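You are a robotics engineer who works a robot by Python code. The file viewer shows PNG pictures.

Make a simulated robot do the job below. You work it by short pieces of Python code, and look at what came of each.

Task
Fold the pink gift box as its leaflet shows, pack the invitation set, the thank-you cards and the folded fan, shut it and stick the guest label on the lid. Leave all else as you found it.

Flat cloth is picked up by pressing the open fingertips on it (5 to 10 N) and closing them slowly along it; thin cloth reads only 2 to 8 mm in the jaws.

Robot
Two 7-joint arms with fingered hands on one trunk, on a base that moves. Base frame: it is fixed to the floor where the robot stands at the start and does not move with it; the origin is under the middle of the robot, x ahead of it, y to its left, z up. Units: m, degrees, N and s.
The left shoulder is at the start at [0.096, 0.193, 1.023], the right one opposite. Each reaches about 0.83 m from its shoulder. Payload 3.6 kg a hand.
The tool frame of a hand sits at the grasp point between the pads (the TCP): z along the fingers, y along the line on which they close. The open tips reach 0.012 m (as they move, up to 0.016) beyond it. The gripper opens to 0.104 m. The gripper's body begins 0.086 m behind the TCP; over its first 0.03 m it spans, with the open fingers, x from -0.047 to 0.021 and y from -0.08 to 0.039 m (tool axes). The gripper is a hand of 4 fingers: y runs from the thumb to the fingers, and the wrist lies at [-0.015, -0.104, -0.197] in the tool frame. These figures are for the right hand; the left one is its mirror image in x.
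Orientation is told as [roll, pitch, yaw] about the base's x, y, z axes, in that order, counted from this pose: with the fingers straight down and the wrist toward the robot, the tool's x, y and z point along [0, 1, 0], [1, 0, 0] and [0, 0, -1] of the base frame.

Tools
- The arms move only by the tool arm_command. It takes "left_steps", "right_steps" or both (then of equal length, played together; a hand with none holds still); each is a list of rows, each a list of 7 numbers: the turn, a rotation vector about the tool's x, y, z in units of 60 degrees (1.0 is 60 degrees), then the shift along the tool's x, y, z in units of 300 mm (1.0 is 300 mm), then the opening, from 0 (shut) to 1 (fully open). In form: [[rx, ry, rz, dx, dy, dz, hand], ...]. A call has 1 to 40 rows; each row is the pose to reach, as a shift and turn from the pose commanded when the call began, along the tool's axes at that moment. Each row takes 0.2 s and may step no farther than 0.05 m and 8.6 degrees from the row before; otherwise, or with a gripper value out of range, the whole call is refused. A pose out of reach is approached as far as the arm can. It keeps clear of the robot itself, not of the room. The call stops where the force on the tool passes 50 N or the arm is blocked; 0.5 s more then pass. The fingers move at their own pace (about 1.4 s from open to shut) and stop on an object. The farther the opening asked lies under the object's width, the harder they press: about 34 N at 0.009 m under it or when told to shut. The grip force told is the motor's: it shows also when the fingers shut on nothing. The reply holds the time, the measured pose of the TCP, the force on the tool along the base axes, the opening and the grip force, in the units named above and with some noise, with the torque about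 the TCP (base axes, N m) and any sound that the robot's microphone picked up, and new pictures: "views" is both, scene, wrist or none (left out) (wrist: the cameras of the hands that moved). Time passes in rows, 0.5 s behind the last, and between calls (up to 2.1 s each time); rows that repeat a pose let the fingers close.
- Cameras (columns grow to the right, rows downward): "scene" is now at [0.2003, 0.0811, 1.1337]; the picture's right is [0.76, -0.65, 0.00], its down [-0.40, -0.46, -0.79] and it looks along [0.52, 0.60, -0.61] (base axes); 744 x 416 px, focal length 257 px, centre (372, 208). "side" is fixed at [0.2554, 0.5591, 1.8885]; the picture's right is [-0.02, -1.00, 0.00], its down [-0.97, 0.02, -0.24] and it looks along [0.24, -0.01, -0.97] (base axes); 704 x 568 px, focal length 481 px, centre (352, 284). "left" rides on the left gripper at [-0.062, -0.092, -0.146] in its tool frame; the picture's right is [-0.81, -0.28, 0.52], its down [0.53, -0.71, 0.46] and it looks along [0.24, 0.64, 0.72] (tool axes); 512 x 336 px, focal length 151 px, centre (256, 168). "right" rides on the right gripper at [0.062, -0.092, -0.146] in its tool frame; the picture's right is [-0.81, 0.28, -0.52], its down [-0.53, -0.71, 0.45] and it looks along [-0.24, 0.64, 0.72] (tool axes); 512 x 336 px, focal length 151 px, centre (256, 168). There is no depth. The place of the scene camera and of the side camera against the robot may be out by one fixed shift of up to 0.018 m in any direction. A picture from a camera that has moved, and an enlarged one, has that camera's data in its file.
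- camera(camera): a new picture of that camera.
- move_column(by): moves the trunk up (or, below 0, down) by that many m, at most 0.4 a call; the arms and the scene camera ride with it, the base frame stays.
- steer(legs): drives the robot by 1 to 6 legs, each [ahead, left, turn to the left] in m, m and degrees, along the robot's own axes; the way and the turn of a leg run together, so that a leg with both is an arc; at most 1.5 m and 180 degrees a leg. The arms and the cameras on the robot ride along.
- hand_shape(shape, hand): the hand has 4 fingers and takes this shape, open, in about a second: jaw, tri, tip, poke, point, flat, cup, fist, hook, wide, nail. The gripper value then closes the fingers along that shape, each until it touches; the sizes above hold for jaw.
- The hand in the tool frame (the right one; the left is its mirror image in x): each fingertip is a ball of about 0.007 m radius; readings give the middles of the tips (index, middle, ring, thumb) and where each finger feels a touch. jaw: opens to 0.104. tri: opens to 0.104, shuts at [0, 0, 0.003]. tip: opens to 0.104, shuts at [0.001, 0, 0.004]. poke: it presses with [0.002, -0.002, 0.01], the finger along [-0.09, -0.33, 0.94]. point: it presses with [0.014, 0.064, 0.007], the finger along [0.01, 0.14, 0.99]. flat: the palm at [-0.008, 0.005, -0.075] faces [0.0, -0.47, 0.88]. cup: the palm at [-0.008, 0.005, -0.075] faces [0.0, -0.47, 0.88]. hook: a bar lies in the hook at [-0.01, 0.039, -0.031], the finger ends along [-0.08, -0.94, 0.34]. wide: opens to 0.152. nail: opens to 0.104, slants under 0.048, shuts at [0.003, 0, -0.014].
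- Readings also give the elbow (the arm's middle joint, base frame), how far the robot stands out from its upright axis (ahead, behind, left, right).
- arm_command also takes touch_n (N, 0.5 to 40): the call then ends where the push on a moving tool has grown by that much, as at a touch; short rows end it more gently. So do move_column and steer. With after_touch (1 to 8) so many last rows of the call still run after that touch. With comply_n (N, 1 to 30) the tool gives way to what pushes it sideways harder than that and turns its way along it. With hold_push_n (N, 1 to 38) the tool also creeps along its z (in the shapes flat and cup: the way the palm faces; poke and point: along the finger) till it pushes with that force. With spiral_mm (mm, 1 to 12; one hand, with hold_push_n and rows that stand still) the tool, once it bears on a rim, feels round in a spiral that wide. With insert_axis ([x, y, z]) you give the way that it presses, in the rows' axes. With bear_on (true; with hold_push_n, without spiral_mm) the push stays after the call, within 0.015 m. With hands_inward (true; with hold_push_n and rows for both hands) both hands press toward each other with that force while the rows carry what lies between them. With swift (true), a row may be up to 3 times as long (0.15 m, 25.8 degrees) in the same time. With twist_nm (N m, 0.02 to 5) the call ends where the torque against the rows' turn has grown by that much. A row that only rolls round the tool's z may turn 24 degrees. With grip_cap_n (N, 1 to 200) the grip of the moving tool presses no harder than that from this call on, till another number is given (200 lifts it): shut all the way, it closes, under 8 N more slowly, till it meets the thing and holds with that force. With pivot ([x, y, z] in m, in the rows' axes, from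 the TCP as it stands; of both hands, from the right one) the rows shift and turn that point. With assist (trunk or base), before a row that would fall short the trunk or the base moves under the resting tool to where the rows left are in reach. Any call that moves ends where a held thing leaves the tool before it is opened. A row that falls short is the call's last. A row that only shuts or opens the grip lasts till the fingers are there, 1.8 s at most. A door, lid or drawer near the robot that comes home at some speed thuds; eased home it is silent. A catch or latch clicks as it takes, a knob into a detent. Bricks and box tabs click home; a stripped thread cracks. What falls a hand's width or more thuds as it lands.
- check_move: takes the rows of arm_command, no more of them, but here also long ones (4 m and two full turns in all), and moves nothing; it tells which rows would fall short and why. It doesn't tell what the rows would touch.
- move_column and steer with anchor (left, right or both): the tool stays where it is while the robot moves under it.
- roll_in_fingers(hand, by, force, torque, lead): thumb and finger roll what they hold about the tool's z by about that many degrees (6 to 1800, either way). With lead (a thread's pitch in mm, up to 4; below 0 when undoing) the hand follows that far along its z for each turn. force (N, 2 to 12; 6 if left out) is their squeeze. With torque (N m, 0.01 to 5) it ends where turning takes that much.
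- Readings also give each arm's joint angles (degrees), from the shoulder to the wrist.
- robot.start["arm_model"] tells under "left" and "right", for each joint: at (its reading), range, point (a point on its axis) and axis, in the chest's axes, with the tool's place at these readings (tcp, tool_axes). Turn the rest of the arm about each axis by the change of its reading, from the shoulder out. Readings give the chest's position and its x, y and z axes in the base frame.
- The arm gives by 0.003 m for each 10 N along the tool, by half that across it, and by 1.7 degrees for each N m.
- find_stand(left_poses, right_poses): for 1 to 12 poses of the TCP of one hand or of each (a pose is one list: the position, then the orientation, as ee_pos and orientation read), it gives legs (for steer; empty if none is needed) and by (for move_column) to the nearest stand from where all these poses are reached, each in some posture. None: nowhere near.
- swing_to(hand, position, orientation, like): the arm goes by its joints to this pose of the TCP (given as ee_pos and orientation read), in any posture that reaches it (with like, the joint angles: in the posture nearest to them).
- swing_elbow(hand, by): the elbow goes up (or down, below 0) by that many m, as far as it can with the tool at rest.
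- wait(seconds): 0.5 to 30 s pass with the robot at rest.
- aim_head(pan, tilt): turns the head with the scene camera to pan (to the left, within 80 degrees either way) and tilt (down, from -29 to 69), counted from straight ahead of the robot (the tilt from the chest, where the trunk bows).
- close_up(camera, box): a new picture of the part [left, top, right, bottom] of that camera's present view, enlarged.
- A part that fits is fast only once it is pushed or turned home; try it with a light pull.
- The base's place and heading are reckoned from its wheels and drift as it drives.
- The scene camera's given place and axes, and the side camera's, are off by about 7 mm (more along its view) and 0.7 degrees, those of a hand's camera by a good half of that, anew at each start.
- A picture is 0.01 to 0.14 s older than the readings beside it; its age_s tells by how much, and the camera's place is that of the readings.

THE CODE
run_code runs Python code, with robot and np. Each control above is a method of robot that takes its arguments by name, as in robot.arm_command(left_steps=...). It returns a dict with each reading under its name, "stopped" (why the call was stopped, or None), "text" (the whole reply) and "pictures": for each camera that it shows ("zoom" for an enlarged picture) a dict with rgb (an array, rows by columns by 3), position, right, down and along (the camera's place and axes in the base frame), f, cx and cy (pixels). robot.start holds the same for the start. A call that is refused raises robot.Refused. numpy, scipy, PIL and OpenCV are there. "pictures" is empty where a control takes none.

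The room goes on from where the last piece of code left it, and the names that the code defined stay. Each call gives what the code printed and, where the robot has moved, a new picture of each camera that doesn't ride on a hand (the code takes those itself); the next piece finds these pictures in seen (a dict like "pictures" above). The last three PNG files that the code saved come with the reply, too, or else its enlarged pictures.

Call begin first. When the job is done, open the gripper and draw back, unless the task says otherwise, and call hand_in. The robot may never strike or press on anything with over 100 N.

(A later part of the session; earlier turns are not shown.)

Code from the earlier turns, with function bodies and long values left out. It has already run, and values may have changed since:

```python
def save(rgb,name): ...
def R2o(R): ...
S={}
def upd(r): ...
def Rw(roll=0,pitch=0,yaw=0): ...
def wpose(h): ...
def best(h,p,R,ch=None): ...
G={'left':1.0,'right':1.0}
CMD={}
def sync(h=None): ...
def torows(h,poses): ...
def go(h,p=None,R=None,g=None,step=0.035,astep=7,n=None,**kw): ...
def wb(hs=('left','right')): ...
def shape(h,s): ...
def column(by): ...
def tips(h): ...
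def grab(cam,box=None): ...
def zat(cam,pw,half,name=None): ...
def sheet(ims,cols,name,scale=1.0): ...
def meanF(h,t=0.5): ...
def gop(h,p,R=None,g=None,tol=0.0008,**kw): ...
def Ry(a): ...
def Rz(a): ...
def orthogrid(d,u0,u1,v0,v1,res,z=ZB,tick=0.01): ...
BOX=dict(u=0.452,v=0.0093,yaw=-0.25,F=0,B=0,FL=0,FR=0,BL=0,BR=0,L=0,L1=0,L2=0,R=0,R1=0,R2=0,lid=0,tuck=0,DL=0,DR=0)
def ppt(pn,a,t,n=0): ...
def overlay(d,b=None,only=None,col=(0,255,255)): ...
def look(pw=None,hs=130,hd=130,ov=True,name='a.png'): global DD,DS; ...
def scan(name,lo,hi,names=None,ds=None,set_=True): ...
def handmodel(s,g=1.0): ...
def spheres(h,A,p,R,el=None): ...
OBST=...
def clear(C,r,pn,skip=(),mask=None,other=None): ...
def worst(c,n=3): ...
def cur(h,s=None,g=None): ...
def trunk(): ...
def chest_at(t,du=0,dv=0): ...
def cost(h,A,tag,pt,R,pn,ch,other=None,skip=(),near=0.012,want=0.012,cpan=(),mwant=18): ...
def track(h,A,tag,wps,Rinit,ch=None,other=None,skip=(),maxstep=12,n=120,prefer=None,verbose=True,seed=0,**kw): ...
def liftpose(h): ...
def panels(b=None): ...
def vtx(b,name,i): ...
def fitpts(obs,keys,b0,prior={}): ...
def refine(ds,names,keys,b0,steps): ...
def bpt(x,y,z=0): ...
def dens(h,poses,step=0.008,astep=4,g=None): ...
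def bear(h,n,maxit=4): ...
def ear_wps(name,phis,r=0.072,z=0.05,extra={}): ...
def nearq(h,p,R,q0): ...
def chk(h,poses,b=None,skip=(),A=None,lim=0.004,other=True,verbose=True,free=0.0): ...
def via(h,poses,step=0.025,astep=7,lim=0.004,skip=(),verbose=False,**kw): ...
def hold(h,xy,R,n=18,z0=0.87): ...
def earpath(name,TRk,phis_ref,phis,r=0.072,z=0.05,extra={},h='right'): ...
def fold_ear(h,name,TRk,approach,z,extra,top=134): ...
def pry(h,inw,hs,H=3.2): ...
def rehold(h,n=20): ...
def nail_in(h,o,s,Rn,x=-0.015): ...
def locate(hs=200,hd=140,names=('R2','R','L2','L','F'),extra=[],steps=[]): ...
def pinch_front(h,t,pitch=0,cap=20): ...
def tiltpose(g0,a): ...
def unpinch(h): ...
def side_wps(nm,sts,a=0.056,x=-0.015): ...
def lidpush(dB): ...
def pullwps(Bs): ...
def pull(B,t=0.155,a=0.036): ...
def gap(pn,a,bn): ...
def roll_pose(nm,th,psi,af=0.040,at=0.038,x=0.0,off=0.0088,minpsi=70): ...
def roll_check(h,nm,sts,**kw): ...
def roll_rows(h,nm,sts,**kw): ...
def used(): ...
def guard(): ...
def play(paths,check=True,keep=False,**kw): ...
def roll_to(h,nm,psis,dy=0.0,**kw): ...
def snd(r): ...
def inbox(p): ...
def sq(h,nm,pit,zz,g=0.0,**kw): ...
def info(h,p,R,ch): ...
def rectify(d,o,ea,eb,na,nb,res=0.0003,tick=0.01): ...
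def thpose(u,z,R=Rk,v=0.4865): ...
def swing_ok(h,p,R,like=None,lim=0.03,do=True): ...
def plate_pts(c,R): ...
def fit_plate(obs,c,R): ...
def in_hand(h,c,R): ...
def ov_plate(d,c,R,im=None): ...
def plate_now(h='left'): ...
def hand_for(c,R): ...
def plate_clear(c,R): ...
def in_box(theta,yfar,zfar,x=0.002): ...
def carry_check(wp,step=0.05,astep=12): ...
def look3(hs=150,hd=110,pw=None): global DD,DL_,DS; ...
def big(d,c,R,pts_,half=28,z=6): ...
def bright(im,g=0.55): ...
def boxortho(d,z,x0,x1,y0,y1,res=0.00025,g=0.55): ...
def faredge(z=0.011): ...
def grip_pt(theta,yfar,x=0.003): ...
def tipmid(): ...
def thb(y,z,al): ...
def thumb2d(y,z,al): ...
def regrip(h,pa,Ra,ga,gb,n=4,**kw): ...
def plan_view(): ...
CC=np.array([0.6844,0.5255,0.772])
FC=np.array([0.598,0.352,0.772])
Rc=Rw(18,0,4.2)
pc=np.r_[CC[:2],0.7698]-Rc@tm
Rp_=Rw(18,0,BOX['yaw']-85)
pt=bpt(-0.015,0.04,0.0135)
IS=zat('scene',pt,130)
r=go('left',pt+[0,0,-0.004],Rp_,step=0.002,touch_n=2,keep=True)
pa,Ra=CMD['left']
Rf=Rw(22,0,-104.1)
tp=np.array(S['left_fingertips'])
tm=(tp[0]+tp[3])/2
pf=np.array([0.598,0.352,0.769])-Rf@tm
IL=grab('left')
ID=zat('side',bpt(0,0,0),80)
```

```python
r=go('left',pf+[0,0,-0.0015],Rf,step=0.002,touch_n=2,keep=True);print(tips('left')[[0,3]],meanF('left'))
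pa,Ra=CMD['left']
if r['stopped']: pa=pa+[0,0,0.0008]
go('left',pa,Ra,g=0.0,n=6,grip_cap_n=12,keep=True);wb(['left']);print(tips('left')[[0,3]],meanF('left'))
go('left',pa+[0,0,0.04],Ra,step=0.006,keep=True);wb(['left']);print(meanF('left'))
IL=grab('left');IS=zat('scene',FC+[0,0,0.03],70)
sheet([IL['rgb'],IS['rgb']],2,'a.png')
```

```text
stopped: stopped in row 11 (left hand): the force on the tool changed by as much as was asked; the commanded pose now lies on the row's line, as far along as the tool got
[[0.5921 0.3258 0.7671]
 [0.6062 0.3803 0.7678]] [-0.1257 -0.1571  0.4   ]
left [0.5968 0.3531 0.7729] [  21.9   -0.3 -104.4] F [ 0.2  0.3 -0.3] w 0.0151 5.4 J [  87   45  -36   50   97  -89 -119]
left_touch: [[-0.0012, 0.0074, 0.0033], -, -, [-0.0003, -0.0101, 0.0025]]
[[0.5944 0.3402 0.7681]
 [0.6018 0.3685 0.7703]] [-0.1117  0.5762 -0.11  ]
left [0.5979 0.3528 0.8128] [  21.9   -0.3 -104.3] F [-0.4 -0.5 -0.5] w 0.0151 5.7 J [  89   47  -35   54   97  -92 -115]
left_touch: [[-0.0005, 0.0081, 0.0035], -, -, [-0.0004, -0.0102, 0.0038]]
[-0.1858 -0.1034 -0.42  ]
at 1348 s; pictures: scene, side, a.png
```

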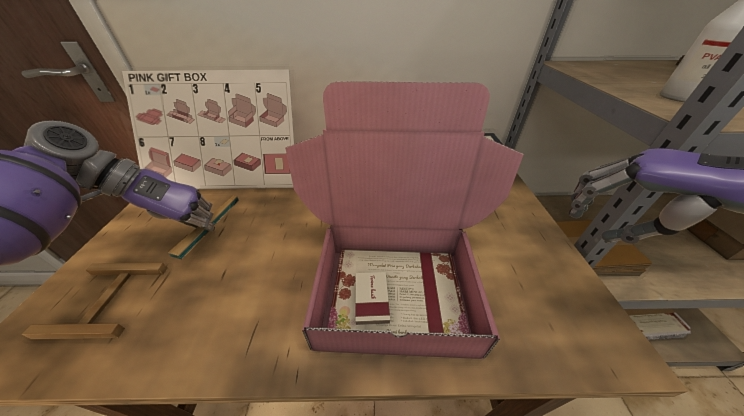

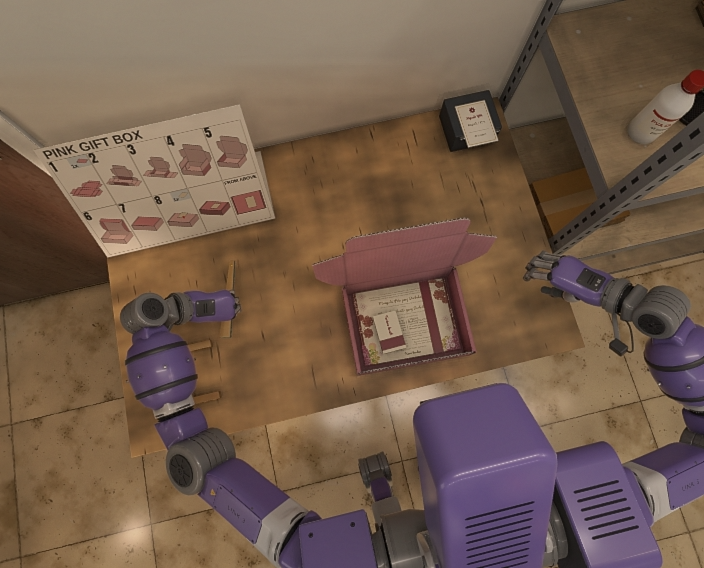

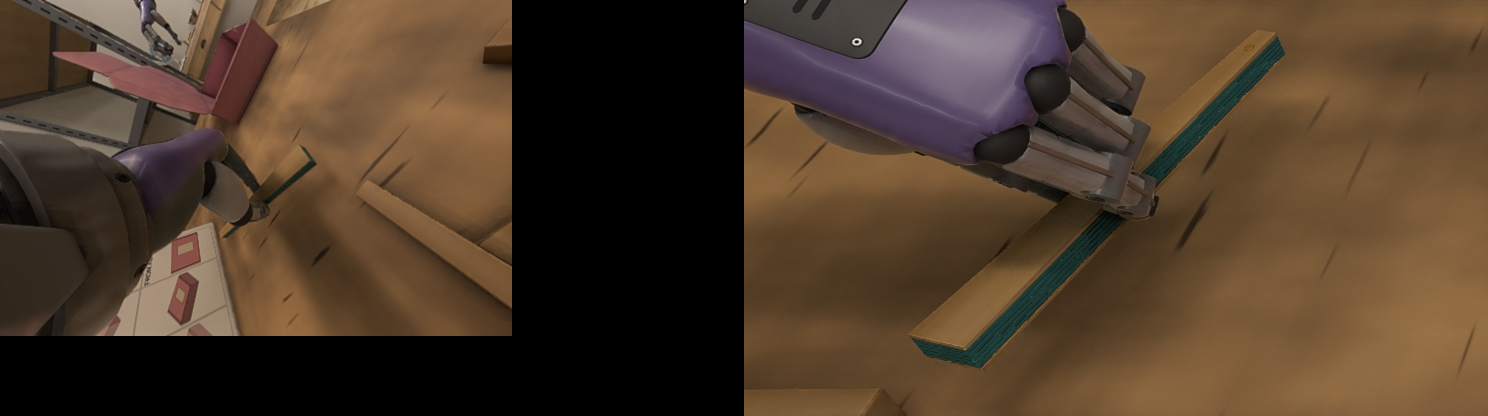

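```python
OBST.pop('fan')
Rq_=Rw(22,0,-22);tp=np.array(S['left_fingertips']);tm=(tp[0]+tp[3])/2
pt=bpt(0.036,-0.018,0.0135+0.008)-Rq_@tm
wp=[(np.array([0.55,0.33,0.86]),Rw(22,0,-80)),(np.array([0.50,0.27,0.875]),Rw(22,0,-35)),(np.array([0.48,0.12,0.875]),Rw(22,0,-25)),(np.r_[pt[0]-0.01,pt[1],0.872],Rq_),(pt+[0,0,0.022],Rq_)]
G_=G['left'];mn={}
for e in dens('left',wp,0.02,5):
    ax=Rz(R2o(e[1])[2])[:,1];X=e[0]+e[1]@tm+np.linspace(-0.08,0.104,20)[:,None]*ax
    for k,v in clear(X,np.linspace(0.013,0.008,20),panels()).items(): mn[k]=min(mn.get(k,9),v)
print(worst(mn,4));assert min(mn.values())>0.008
path=dens('left',wp,0.02,4);chk('left',path,A=handmodel('tip',0.18),lim=0.004);play({'left':path},keep=True);wb(['left'])
IL=grab('left');IS=zat('scene',pt,130);sheet([IL['rgb'],IS['rgb']],2,'a.png')
```

```text
R2:16 R1:17 B:19 BR:19
clear lid:20 B:23 L1:26
left [ 0.4988 -0.0537  0.8088] [ 22.4  -0.3 -22.2] F [ 0.4  0.1 -0.1] w 0.0155 5.8 J [  97    8  -80  105   22 -103   53]
left_touch: [[-0.0013, 0.009, 0.0038], -, -, [0.0008, -0.0098, 0.0034]]
at 1357 s; pictures: scene, side, a.png
```

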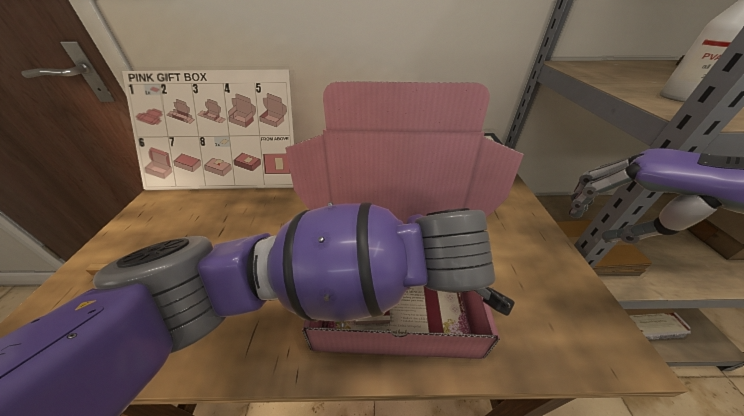

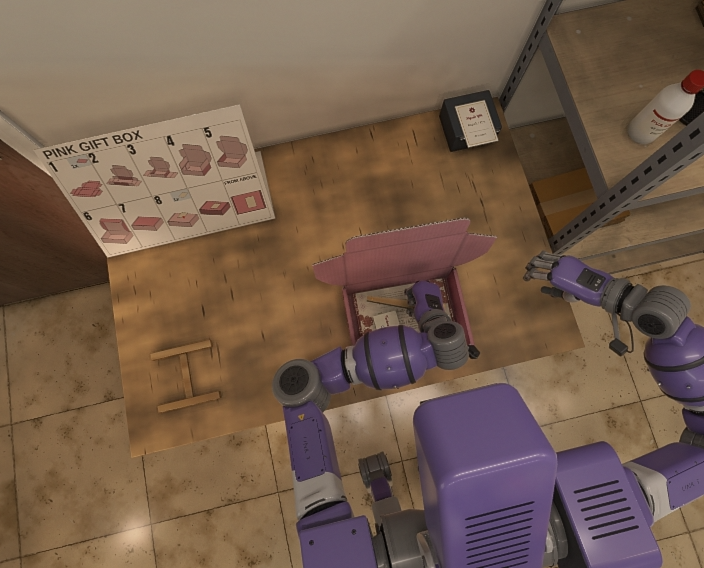

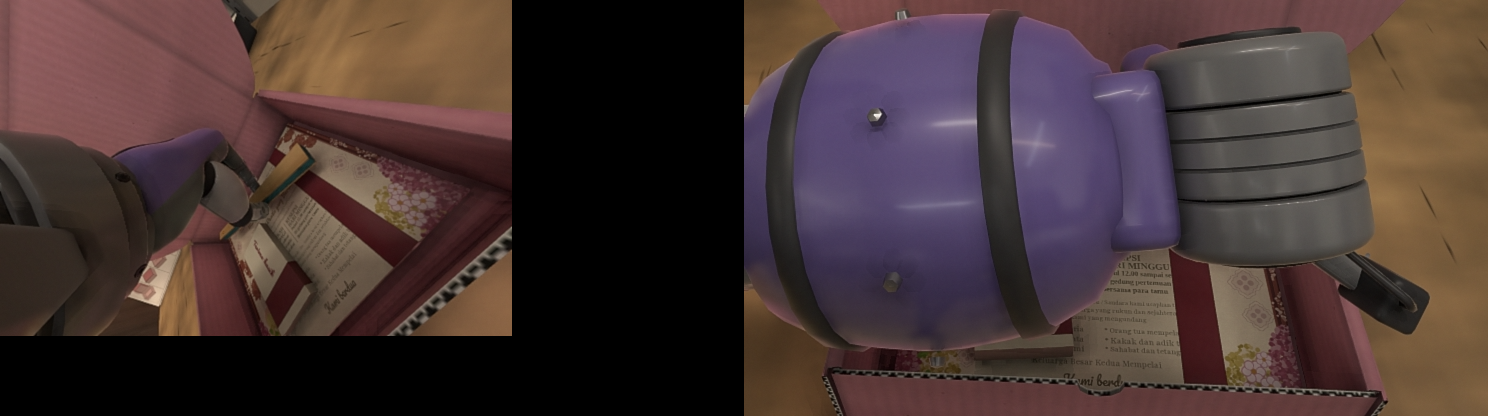

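```python
r=go('left',pt+[0,0,-0.004],Rq_,step=0.002,touch_n=1.5,keep=True);wb(['left']);print(inbox(tips('left')[0]),meanF('left'))
pa,Ra=CMD['left'];go('left',pa,Ra,g=0.3,n=5,keep=True,grip_cap_n=200);wb(['left'])
path=dens('left',[(pa+[0,0,0.03],Ra),(pa+[-0.015,0,0.095],Ra),(np.array([0.46,0.2,0.90]),Rw(5,-10,-40))],0.015,4);chk('left',path,A=handmodel('tip',0.3),lim=0.004);play({'left':path})
plan_view()
```

```text
stopped: stopped in row 13 (left hand): the force on the tool changed by as much as was asked; the commanded pose now lies on the row's line, as far along as the tool got
left [ 0.4985 -0.0549  0.7872] [ 22.3  -0.4 -22.2] F [-0.3 -0.1  0.6] w 0.0148 7.2 J [  96    9  -83  104   20 -100   54]
left_touch: [[-0.0012, 0.0079, 0.0036], -, -, [0.0002, -0.0096, 0.0023]]
[ 0.0491 -0.0226  0.02  ] [-0.0091 -0.2333  0.65  ]
left [ 0.4985 -0.0547  0.7886] [ 22.3  -0.3 -22.2] F [ 0.1  0.2 -0.8] w 0.0326 0.0 J [  96    9  -83  104   20 -101   54]
clear lid:20 B:21 base:28
at 1368 s; pictures: scene, side, a.png
```

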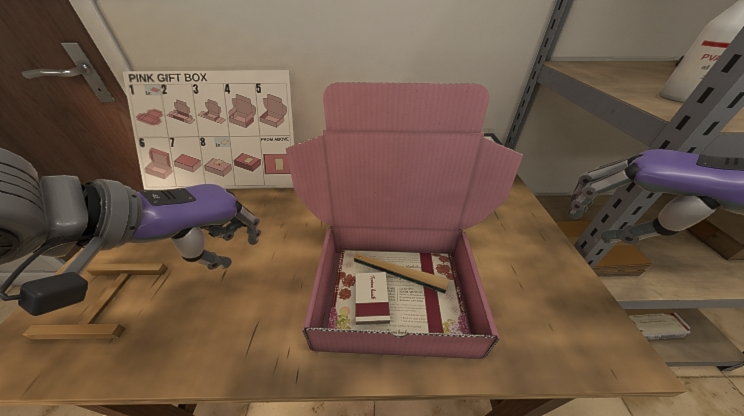

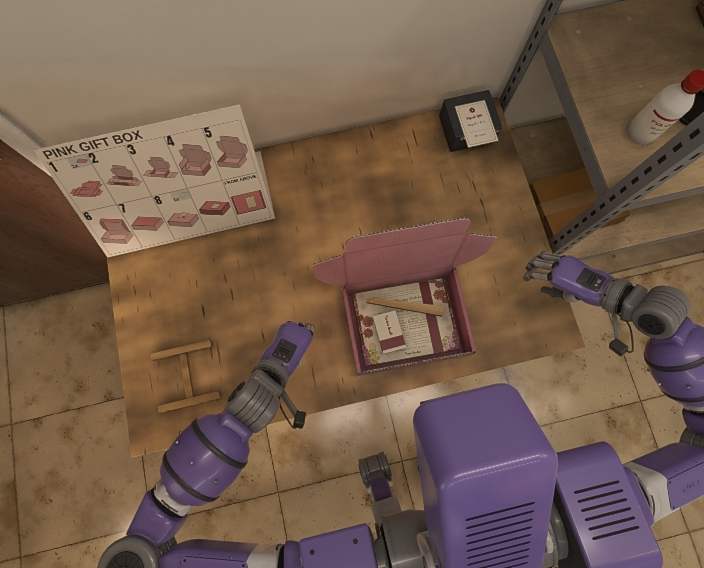

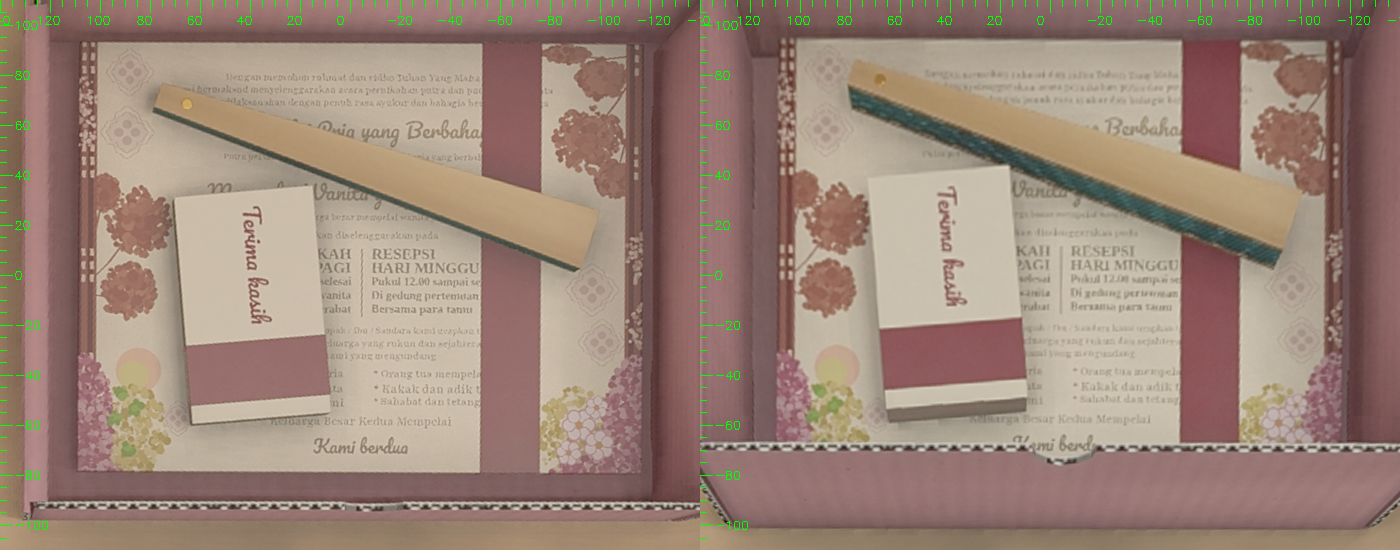

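```python
look(bpt(0.06,0,0.15),hs=170,hd=120,ov=False)
BOX.update(refine([DS,DD],['lid','DL','DR','tuck'],['B','lid','DL','DR','tuck'],BOX,[0.3,1,1.5,1.5,1.5]))
sheet([overlay(DS),overlay(DD)],2,'a.png')
def flap_frame(nm,phi,b=None):
    b=dict(b or BOX);b[nm]=phi;pn=panels(b);return pn[nm],pn
def flap_R(nm,psi,beta,b=None):
    f,_=flap_frame(nm,psi,b);z=-f['a'];y=-f['n'];R=np.array([np.cross(y,z),y,z]).T
    return R@Ry(beta)
def flap_pose(nm,phi,psi,beta,a,t,g,b=None):
    """pinch (g=0) or fingertips on the outer face (g>0)"""
    f,pn=flap_frame(nm,phi,b);R=flap_R(nm,psi,beta,b)
    if g==0: return ppt(f,a,t,0)-R@np.array([0,0,0.0035]),R,pn
    return ppt(f,a,t,-0.0085)-R@np.array([0,0.0072+0.052*g,0.004]),R,pn
SEQ=[(0,0,0),(0,15,0),(20,35,0),(45,55,0),(65,65,0),(65,65,0.6),(90,72,0.6),(110,80,0.6),(122,85,0.6)]
def eval_seq(h,nm,beta,a,t,ch,seq=SEQ,verbose=False,other=None):
    q=None;ms=[];cl={}
    for phi,psi,g in seq:
        p,R,pn=flap_pose(nm,phi,psi,beta,a,t,g)
        q,m,el=best(h,p,R,ch);ms.append(round(m))
        C,r,tg=spheres(h,handmodel('jaw',g),p,R,el);c=clear(C,r,pn,(nm,),None,other)
        for k,v in c.items(): cl[k]=min(cl.get(k,9),v)
        if verbose: print((phi,psi,g),p.round(3),R2o(R).round(),round(m),None if q is None else q.round().astype(int),worst(c,2))
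    return ms,worst(cl,2)
for t_ in (0.065,0.15,0.22):
    ch=chest_at(t_)
    for beta in (-45,-25,0,25,45): print(t_,'tuck',beta,*eval_seq('left','tuck',beta,0.047,0.03,ch),'| DL',*eval_seq('left','DL',beta,0.045,0.12,ch))
```

```text
{'B': 87.119, 'lid': -2.8419, 'DL': -1.7517, 'DR': 8.6718, 'tuck': 1.3428} 0.61
0.065 tuck -45 [46, 37, 23, 15, 14, 12, 15, 21, 27] lid:19 F:19 | DL [38, 48, 38, 35, 36, 36, 32, 26, 8] F:-40 L:-33
0.065 tuck -25 [34, 36, 22, 10, 8, 6, 8, 14, 19] L:24 L2:24 | DL [44, 41, 26, 20, 20, 20, 24, 29, 14] L2:1 L:2
0.065 tuck 0 [22, 26, 22, 14, 11, 9, 11, 17, 22] table:25 L:29 | DL [48, 34, 16, 7, 7, 7, 11, 10, -3] FL:7 L2:7
0.065 tuck 25 [15, 16, 12, -7, -10, 17, -4, 13, 15] L:1 L2:2 | DL [44, 31, 14, 6, 6, 6, 11, 5, -7] table:29 lid:32
0.065 tuck 45 [9, 9, 7, 5, 8, 9, 12, 13, 13] F:1 L:10 | DL [42, 32, 19, 14, 15, 15, 13, 12, 7] lid:30 tuck:52
0.15 tuck -45 [47, 38, 26, 22, 24, 23, 28, 36, 42] lid:19 F:19 | DL [41, 51, 49, 42, 36, 36, 32, 11, 18] F:-40 L:-33
0.15 tuck -25 [42, 39, 23, 16, 16, 15, 20, 28, 34] L:24 L2:24 | DL [36, 52, 43, 36, 36, 36, 35, 31, 16] L2:1 L:2
0.15 tuck 0 [31, 30, 24, 18, 18, 18, 22, 30, 36] lid:36 L:42 | DL [53, 46, 29, 20, 20, 19, 23, 26, 11] lid:34 FL:38
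0.15 tuck 25 [21, 20, 8, -1, 5, 8, 15, 18, 16] L:21 L2:21 | DL [53, 39, 22, 14, 14, 13, 15, -1, -4] lid:32 tuck:55
0.15 tuck 45 [13, 13, 5, 9, 11, 12, 13, 13, 12] R1:22 F:22 | DL [48, 37, 24, 18, 19, 19, 17, 16, 5] lid:30 tuck:52
0.22 tuck -45 [53, 45, 35, 34, 38, 38, 45, 49, 47] lid:19 F:19 | DL [-99, 38, 42, 35, 32, 32, 23, 15, 9] F:-40 L:-33
0.22 tuck -25 [47, 44, 30, 26, 29, 29, 36, 46, 46] L:24 L2:24 | DL [32, 48, 51, 45, 39, 39, 32, 22, 19] L2:1 L:2
0.22 tuck 0 [36, 35, 27, 27, 30, 30, 36, 37, 35] lid:36 L2:47 | DL [45, 47, 45, 33, 36, 35, 35, 32, 15] lid:34 tuck:57
0.22 tuck 25 [24, 23, 11, 11, 16, 16, 18, 22, 22] lid:34 F:39 | DL [58, 53, 35, 27, 27, 26, 30, 13, 5] lid:32 tuck:55
0.22 tuck 45 [12, 14, 9, 12, 13, 13, 12, 10, 7] R1:22 F:22 | DL [60, 48, 34, 28, 20, 16, 8, 19, 7] lid:30 tuck:52
at 1368 s; pictures: a.png
```

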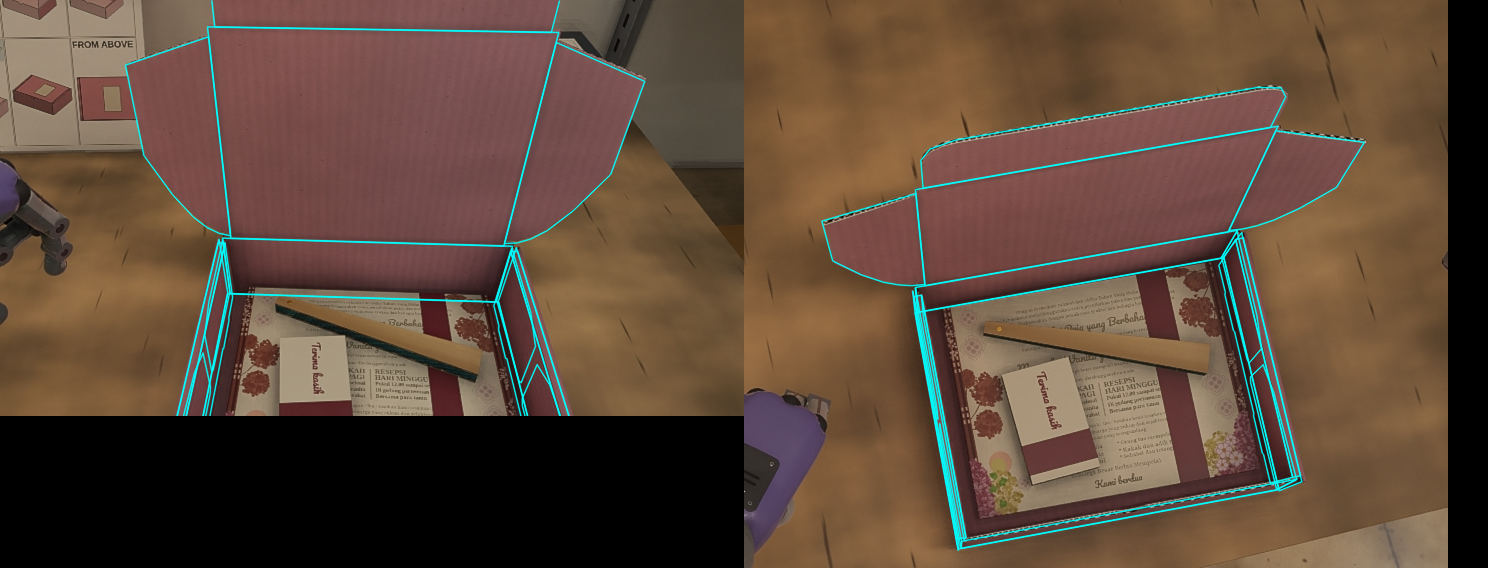

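```python
r=column(0.155);print(r['stopped'],trunk());upd(robot.aim_head(pan=0,tilt=50));wb()
def pinch_side(h,x=-0.02,press=8):
    s=1 if h=='left' else -1
    Rg=Rw(8*s,-8,BOX['yaw']-90*s);gp=bpt(x,s*0.1277,0.055)
    via(h,[(gp+[0,0.02*s,0.09],Rg,0.35),(gp+[0,0,0.045],Rg,0.35)],verbose=True);gop(h,gp,Rg,step=0.01)
    go(h,g=0.0,n=5,grip_cap_n=200,keep=True);wb([h]);bear(h,press)
def unpinch_side(h):
    s=1 if h=='left' else -1
    sync(h);go(h,g=0.35,n=5,keep=True);p,R=CMD[h];go(h,p+[0,0,0.045],R,step=0.012);go(h,p+[0,0.06*s,0.08],R,step=0.02)
print(info('right',bpt(-0.02,-0.1277,0.055),Rw(-8,-8,BOX['yaw']+90),None))
pinch_side('right')
shape('left','jaw');go('left',g=0.4,n=5);wb()
```

```text
None 0.21999999999999997
left [0.4601 0.1992 1.0566] [  5.  -10.1 -39.9] F [ 0.5 -1.2 -0.2] w 0.0326 0.0 J [ 70  72 -46 127  69 -55  12]
right [ 0.462  -0.292   1.1046] [  0.  -20.   40.1] F [ 0.4  0.1 -1. ] w 0.0305 0.1 J [ 28  67  11 115  94 -62 -20]
51 [ 45  48 -41  92  92 -57 -75] el[ 0.16 -0.41  1.05]
clear R:20 R1:20 R2:23
right [ 0.4365 -0.1611  0.8179] [-8.  -7.9 87.6] F [1.  1.3 1. ] w 0.0 33.9 J [ 38  41 -28  92  84 -67 -76]
right_touch: [[0.0057, 0.0035, 0.0046], [-0.0084, 0.0038, 0.0029], [-0.0283, 0.0038, -0.0002], [0.0006, -0.007, 0.0034]]
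bear [-0.8 -0.3  8.5] [ 0.4368 -0.1609  0.8175]
left [0.4591 0.1995 1.0566] [  5.  -10.2 -39.9] F [ 0.   0.5 -0.1] w 0.0418 0.0 J [ 70  72 -46 127  69 -55  12]
right [ 0.4364 -0.1611  0.8174] [-8.  -8.  87.7] F [-1.9 -0.2  8.5] w 0.0 33.9 J [ 38  41 -28  92  84 -67 -76]
right_touch: [[0.0064, 0.0028, 0.0047], [-0.0124, 0.0028, 0.0031], [-0.0282, 0.0045, -0.0011], [0.0003, -0.0067, 0.0019]]
at 1386 s; pictures: scene, side
```

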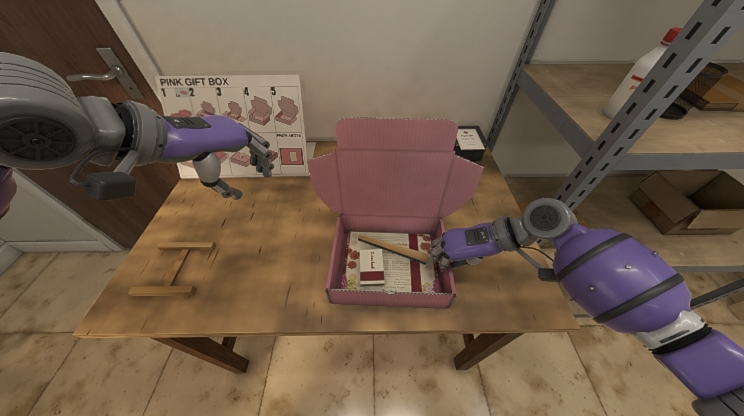

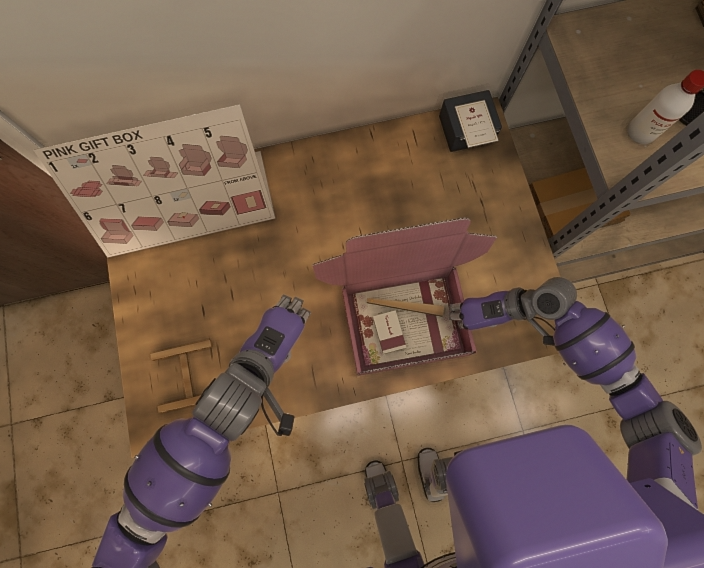

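```python
TB,TA,TT=-12,0.047,0.04
p1,R1_,_=flap_pose('tuck',BOX['tuck'],8,TB,TA,TT,0)
via('left',[(np.array([0.52,0.12,1.13]),Rw(-10,-12,-15),0.4),(p1+[-0.005,0,0.05],R1_,0.4)],verbose=True)
gop('left',p1,R1_,step=0.012);wb(['left'])
SEQ2=[(5,20,0),(20,35,0),(45,55,0),(65,65,0),(65,65,0.6),(90,70,0.6),(110,76,0.6),(124,80,0.6)]
rows=[flap_pose('tuck',a,b,TB,TA,TT,g)[:2]+(g,) for a,b,g in SEQ2]
print(robot.check_move(left_steps=torows('left',dens('left',rows,0.02,6)))['text'][:300])
print(eval_seq('left','tuck',TB,TA,TT,None,SEQ2,True,cur('right')))
look(bpt(0.1,0,0.25),hs=130,hd=110)
```

```text
clear tuck:24 DL:70 lid:91
left [0.5878 0.0016 1.0758] [-12.4  -2.6  -3. ] F [0.2 0.1 0. ] w 0.0418 0.0 J [ 88  21 -57  94  42 -84  58]
right_touch: [[0.0077, 0.0037, 0.0047], [-0.0108, 0.0035, 0.0031], [-0.0263, 0.0039, -0.0014], [0.0, -0.0075, 0.0028]]
every row is in reach
left fingertips at the last pose, as now bent (base frame): [[0.487, 0.488, 1.0], [0.487, 0.505, 0.998], [0.485, 0.521, 1.0], [0.472, 0.492, 0.946]]
(5, 20, 0) [0.584 0.001 1.075] [-12. -14.  -3.] 40 [ 91  28 -68 104  33 -75  70] lid:38 DL:43
(20, 35, 0) [0.571 0.001 1.073] [-12. -29.  -3.] 29 [ 75  28 -59 115   8 -74  68] lid:38 DL:43
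(45, 55, 0) [0.552 0.002 1.063] [-12. -49.  -3.] 24 [ 49  23 -49 120 -25 -58  63] lid:38 DL:49
(65, 65, 0) [0.541 0.003 1.05 ] [-12. -59.  -3.] 26 [ 42  24 -50 118 -46 -48  74] lid:37 DL:56
(65, 65, 0.6) [0.526 0.004 1.025] [-12. -59.  -3.] 27 [ 38  24 -51 117 -52 -46  79] lid:37 DL:56
(90, 70, 0.6) [0.518 0.004 1.005] [-12. -64.  -3.] 31 [ 34  24 -51 113 -69 -43  91] lid:37 DL:61
(110, 76, 0.6) [0.52  0.004 0.986] [-12. -70.  -3.] 39 [ 32  22 -52 105  92  42 -72] lid:36 FL:58
(124, 80, 0.6) [0.525 0.004 0.974] [-12. -74.  -3.] 44 [ 33  21 -52  98  79  43 -61] lid:33 L:46
([40, 29, 24, 26, 27, 31, 39, 44], 'lid:33 DL:43')
at 1391 s; pictures: scene, side, a.png
```

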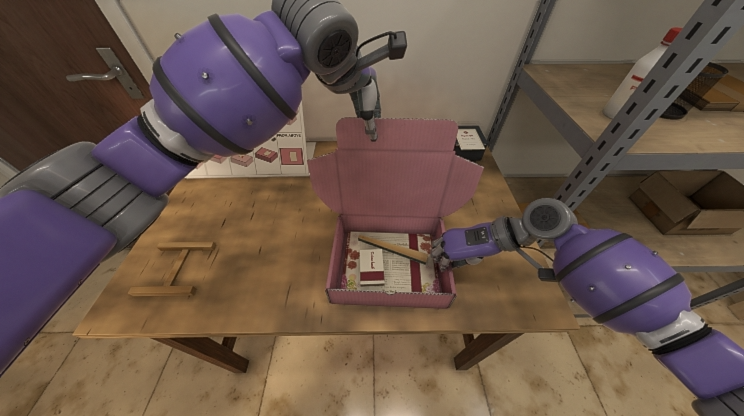

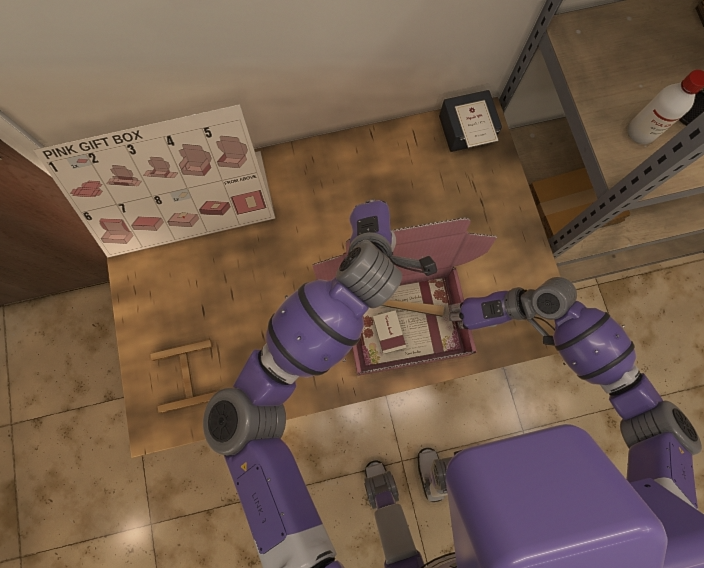

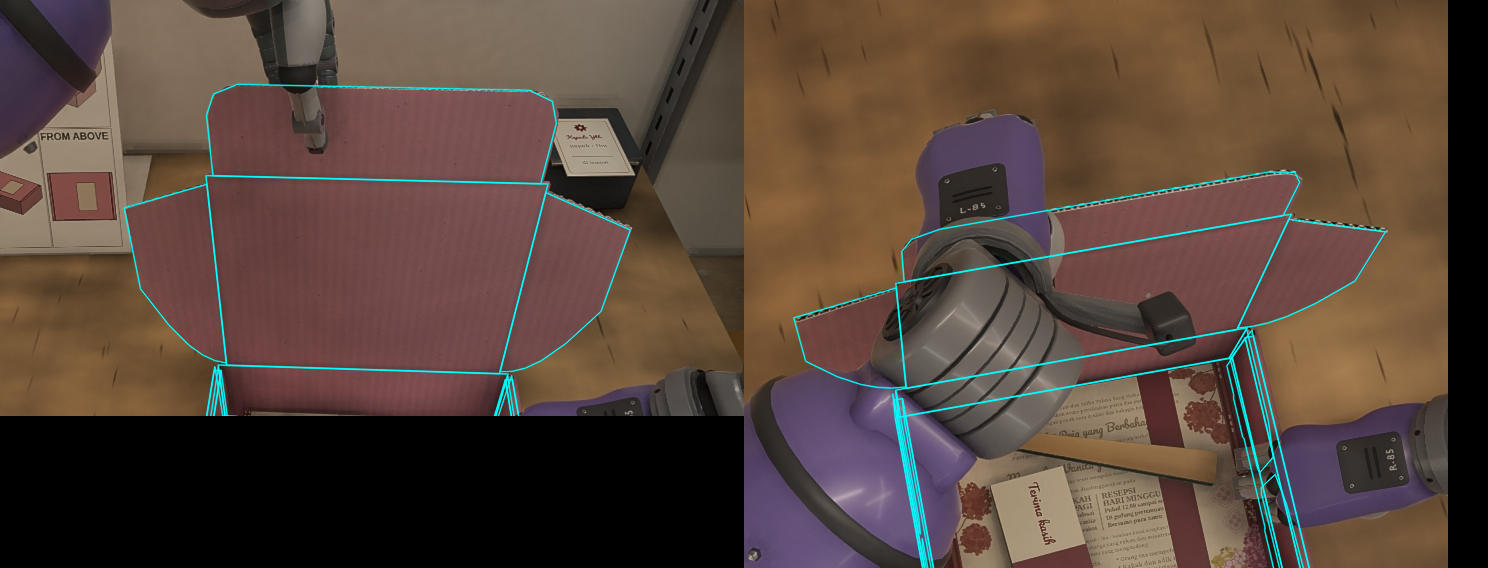

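```python
def arc(h,nm,st0,st1,beta,a,t,g,b=None,d=3.0):
    n=int(max(abs(st1[0]-st0[0]),abs(st1[1]-st0[1]))/d)+1
    return [flap_pose(nm,st0[0]+(st1[0]-st0[0])*k/n,st0[1]+(st1[1]-st0[1])*k/n,beta,a,t,g,b)[:2]+(g,) for k in range(1,n+1)]
go('left',g=0.0,n=5,grip_cap_n=25,keep=True);wb(['left'])
prev=(1,8)
for st in ((8,24),(25,42),(45,58),(65,68)):
    r=play({'left':arc('left','tuck',prev,st,TB,TA,TT,0.0)},keep=True,touch_n=14);prev=st
    print(st,meanF('left').round(1),S['left_moment'],S['left_grip_width'],S['left_touch'])
    if r['stopped']: break
BOX['tuck']=prev[0]
look(bpt(0.1,0,0.22),hs=130,hd=110)
```

```text
left [0.5877 0.0017 1.0754] [-12.5  -2.6  -3.1] F [0.6 0.2 0.2] w 0.0 24.9 J [ 88  21 -57  94  42 -83  58]
left_touch: [[-0.0061, -0.0023, 0.0023], [0.0114, -0.002, 0.0035], [0.0271, -0.0024, 0.0005], [-0.0003, -0.005, 0.0026]]
right_touch: [[0.0067, 0.0028, 0.0054], [-0.0101, 0.0029, 0.0032], [-0.0271, 0.0038, -0.0017], [0.0003, -0.0071, 0.0027]]
(8, 24) [-0.9  0.5  2.2] [-0.08, 0.13, -0.11] 0.0 [[-0.0072, -0.0008, 0.0021], [0.0099, -0.0021, 0.0016], [0.0281, -0.0037, -0.0014], [-0.0005, -0.0048, 0.0039]]
(25, 42) [-0.9  0.1  4.9] [0.01, 0.3, -0.12] 0.0 [[-0.0079, 0.005, -0.0128], [0.01, -0.0018, 0.0016], [0.0258, -0.0037, -0.0016], [-0.001, -0.0048, 0.0045]]
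(45, 58) [-1.1 -0.   7.2] [0.05, 0.15, -0.19] 0.0 [[-0.007, -0.0004, 0.001], [0.0099, -0.0024, 0.0027], [0.0285, -0.0023, -0.0007], [-0.0017, -0.0048, 0.0026]]
(65, 68) [-1.  -0.2  9. ] [0.3, -0.02, -0.14] 0.0 [[-0.0076, -0.002, 0.0031], [0.011, -0.0024, 0.0036], [0.029, -0.0018, 0.0], [0.0004, -0.0051, 0.0026]]
at 1403 s; pictures: scene, side, a.png
```

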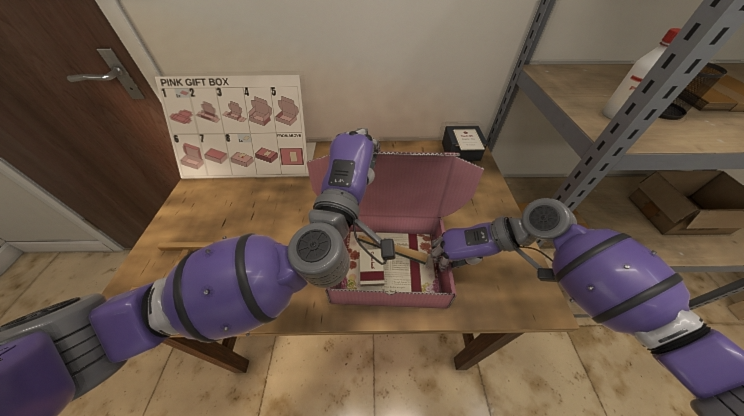

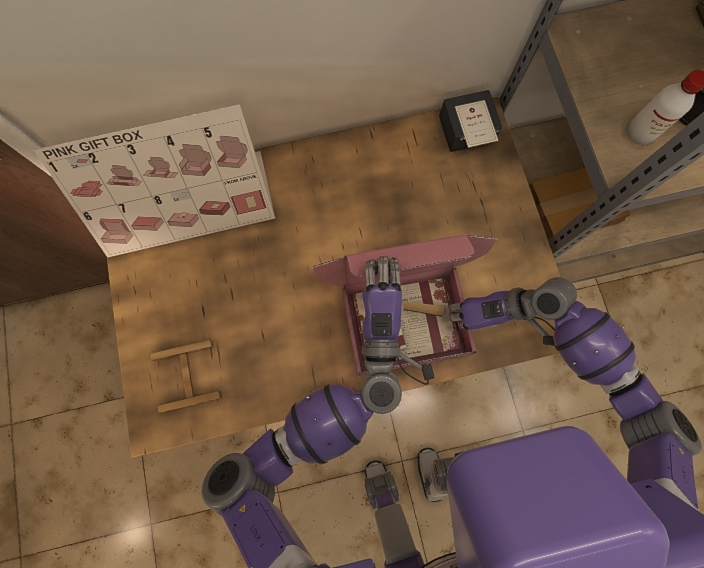

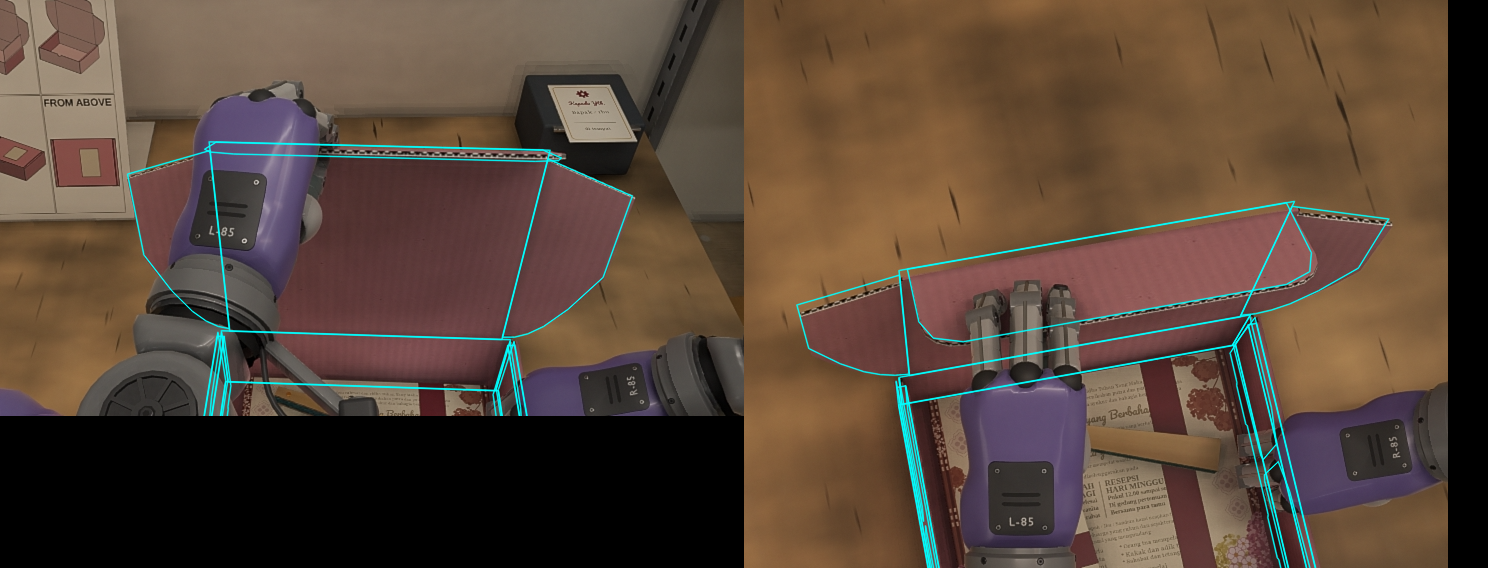

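```python
LID0=BOX['lid']
def arc2(nm,sts,beta,a,t,g=0.0,d=3.0):
    out=[]
    for s0,s1 in zip(sts,sts[1:]):
        s0=np.array(s0,float);s1=np.array(s1,float);n=int(np.abs(s1-s0).max()/d)+1
        for k in range(1,n+1):
            s=s0+(s1-s0)*k/n;out.append(flap_pose(nm,s[0],s[1],beta,a,t,g,dict(BOX,lid=LID0+s[2]))[:2]+(g,))
    return out
sts=[(65,68,0),(85,82,-4),(105,96,-11),(124,112,-18)]
rows=arc2('tuck',sts,TB,TA,TT);print(len(rows),robot.check_move(left_steps=torows('left',rows))['text'][:200])
chk('left',rows[-1:],b=dict(BOX,lid=LID0-18,tuck=124),skip=('tuck',))
rehold('right',8)
for i in range(3):
    r=play({'left':arc2('tuck',sts[i:i+2],TB,TA,TT)},keep=True,touch_n=14)
    print(sts[i+1],meanF('left').round(1),S['left_moment'],S['left_touch'],meanF('right').round(1))
    BOX['tuck']=sts[i+1][0];BOX['lid']=LID0+sts[i+1][2]
    if r['stopped']: break
look(bpt(0.1,0,0.22),hs=130,hd=110);c=zat('right',bpt(0.13,0,0.24),110);sheet([overlay(DS),overlay(DD),overlay(c)],2,'a.png')
```

```text
21 every row is in reach
left fingertips at the last pose, as now bent (base frame): [[0.546, 0.497, 1.003], [0.546, 0.514, 1.004], [0.544, 0.533, 1.002], [0.544, 0.503, 0.992]]
clear L1:26 L2:27 lid:28
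hold ok [ 1.5 -0.4  5.9]
(85, 82, -4) [-0.7 -0.3  7.3] [0.3, -0.05, -0.1] [[-0.0052, -0.0018, 0.0041], [0.0106, -0.0026, 0.0039], [0.0281, -0.0018, -0.0004], [0.0002, -0.0054, 0.0026]] [ 0.9 -0.3  5.9]
(105, 96, -11) [-0.7 -0.5  7. ] [0.36, -0.06, -0.01] [[-0.0049, -0.0033, 0.0037], [0.0121, -0.0016, 0.0039], [0.0293, -0.0021, 0.001], [0.0002, -0.0061, 0.0011]] [ 0.9 -0.3  5.9]
(124, 112, -18) [ 0.3 -0.1  7.3] [0.32, -0.15, 0.03] [[-0.0046, -0.0034, 0.0034], [0.0123, -0.002, 0.0042], [0.0295, -0.0023, 0.0017], [-0.0004, -0.0059, 0.0018]] [-0.2 -0.4  6.6]
at 1412 s; pictures: scene, side, a.png
```

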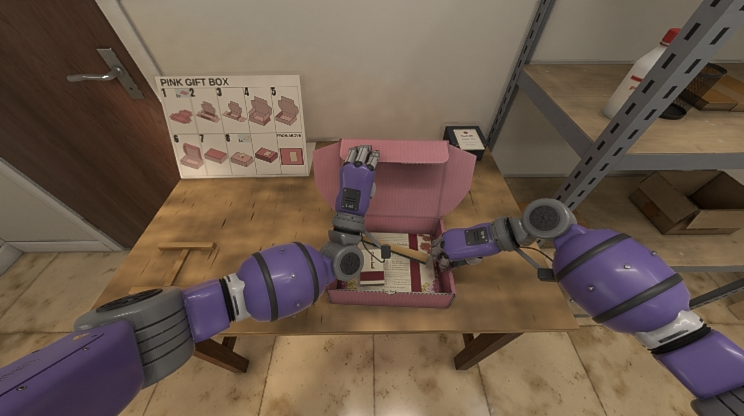

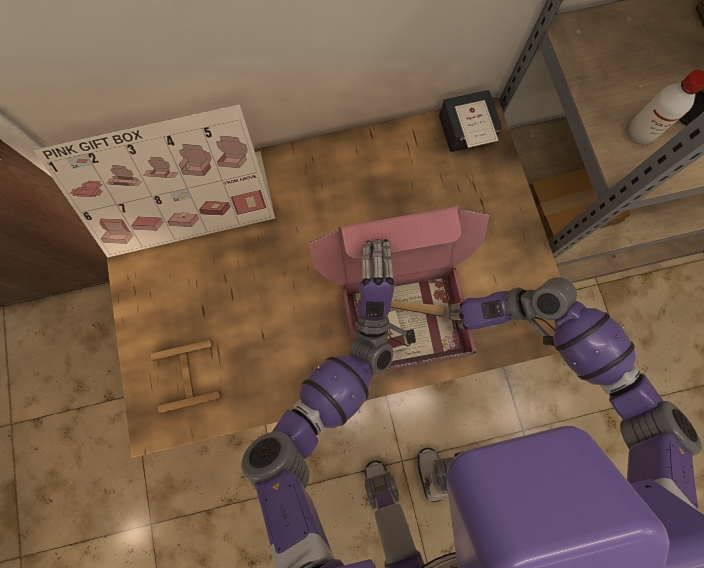

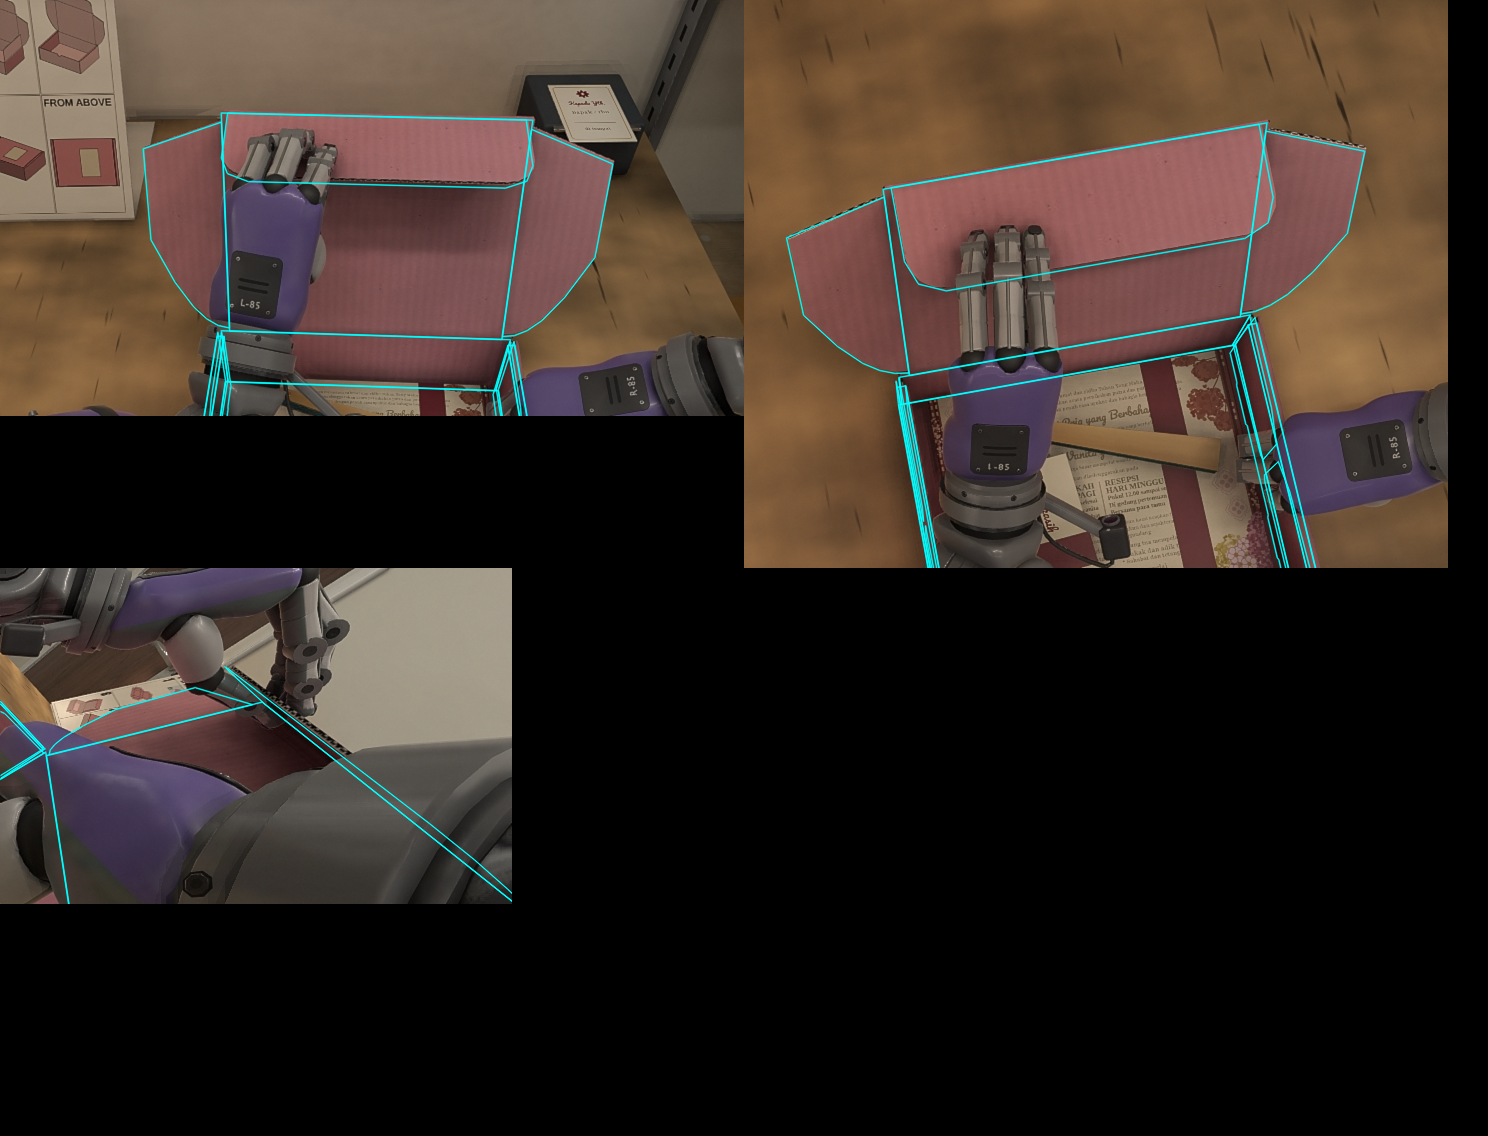

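```python
r=play({'left':arc2('tuck',[(124,112,-18),(131,119,-21)],TB,TA,TT)},keep=True,touch_n=8);print(meanF('left').round(1),S['left_moment'])
chk('left',[wpose('left')],b=dict(BOX,lid=LID0-21,tuck=128),skip=('tuck',))
for s0,s1 in (((131,119,-21),(112,104,-12)),((112,104,-12),(96,90,-5))):
    r=play({'left':arc2('tuck',[s0,s1],TB,TA,TT)},keep=True,touch_n=12);print(s1,meanF('left').round(1),S['left_moment'])
go('left',g=0.4,n=5,keep=True);wb(['left'])
pa,Ra=CMD['left'];go('left',pa-Ra[:,2]*0.05,Ra,step=0.012)
BOX.update(tuck=90,lid=LID0-4)
look(bpt(0.1,0,0.22),hs=130,hd=110,ov=False)
BOX.update(refine([DS,DD],['lid','DL','DR'],['lid','DL','DR'],BOX,[1.5,1.5,1.5]));scan('tuck',70,115)
sheet([overlay(DS),overlay(DD)],2,'a.png')
```

```text
[0.8 0.1 7.2] [0.24, -0.07, -0.03]
clear L1:10 L2:10 L:13
(112, 104, -12) [-0.1 -0.   3.9] [0.16, -0.13, -0.08]
(96, 90, -5) [ 0.1 -0.4  2.2] [0.14, -0.06, -0.04]
left [0.5499 0.0023 1.0267] [-14.2 -79.6  -0.9] F [-0.8 -0.3  0.4] w 0.043 0.0 J [ 55  28 -75  98 -85 -61 118]
right_touch: [[0.0068, 0.0028, 0.0052], [-0.0117, 0.0033, 0.0031], [-0.028, 0.0036, -0.0009], [0.0001, -0.0065, 0.0025]]
{'lid': -8.2766, 'DL': -0.8449, 'DR': 9.3765} 0.84
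tuck [(94.5, 0.85), (75.5, 0.41), (81.5, 0.36)]
at 1422 s; pictures: scene, side, a.png
```

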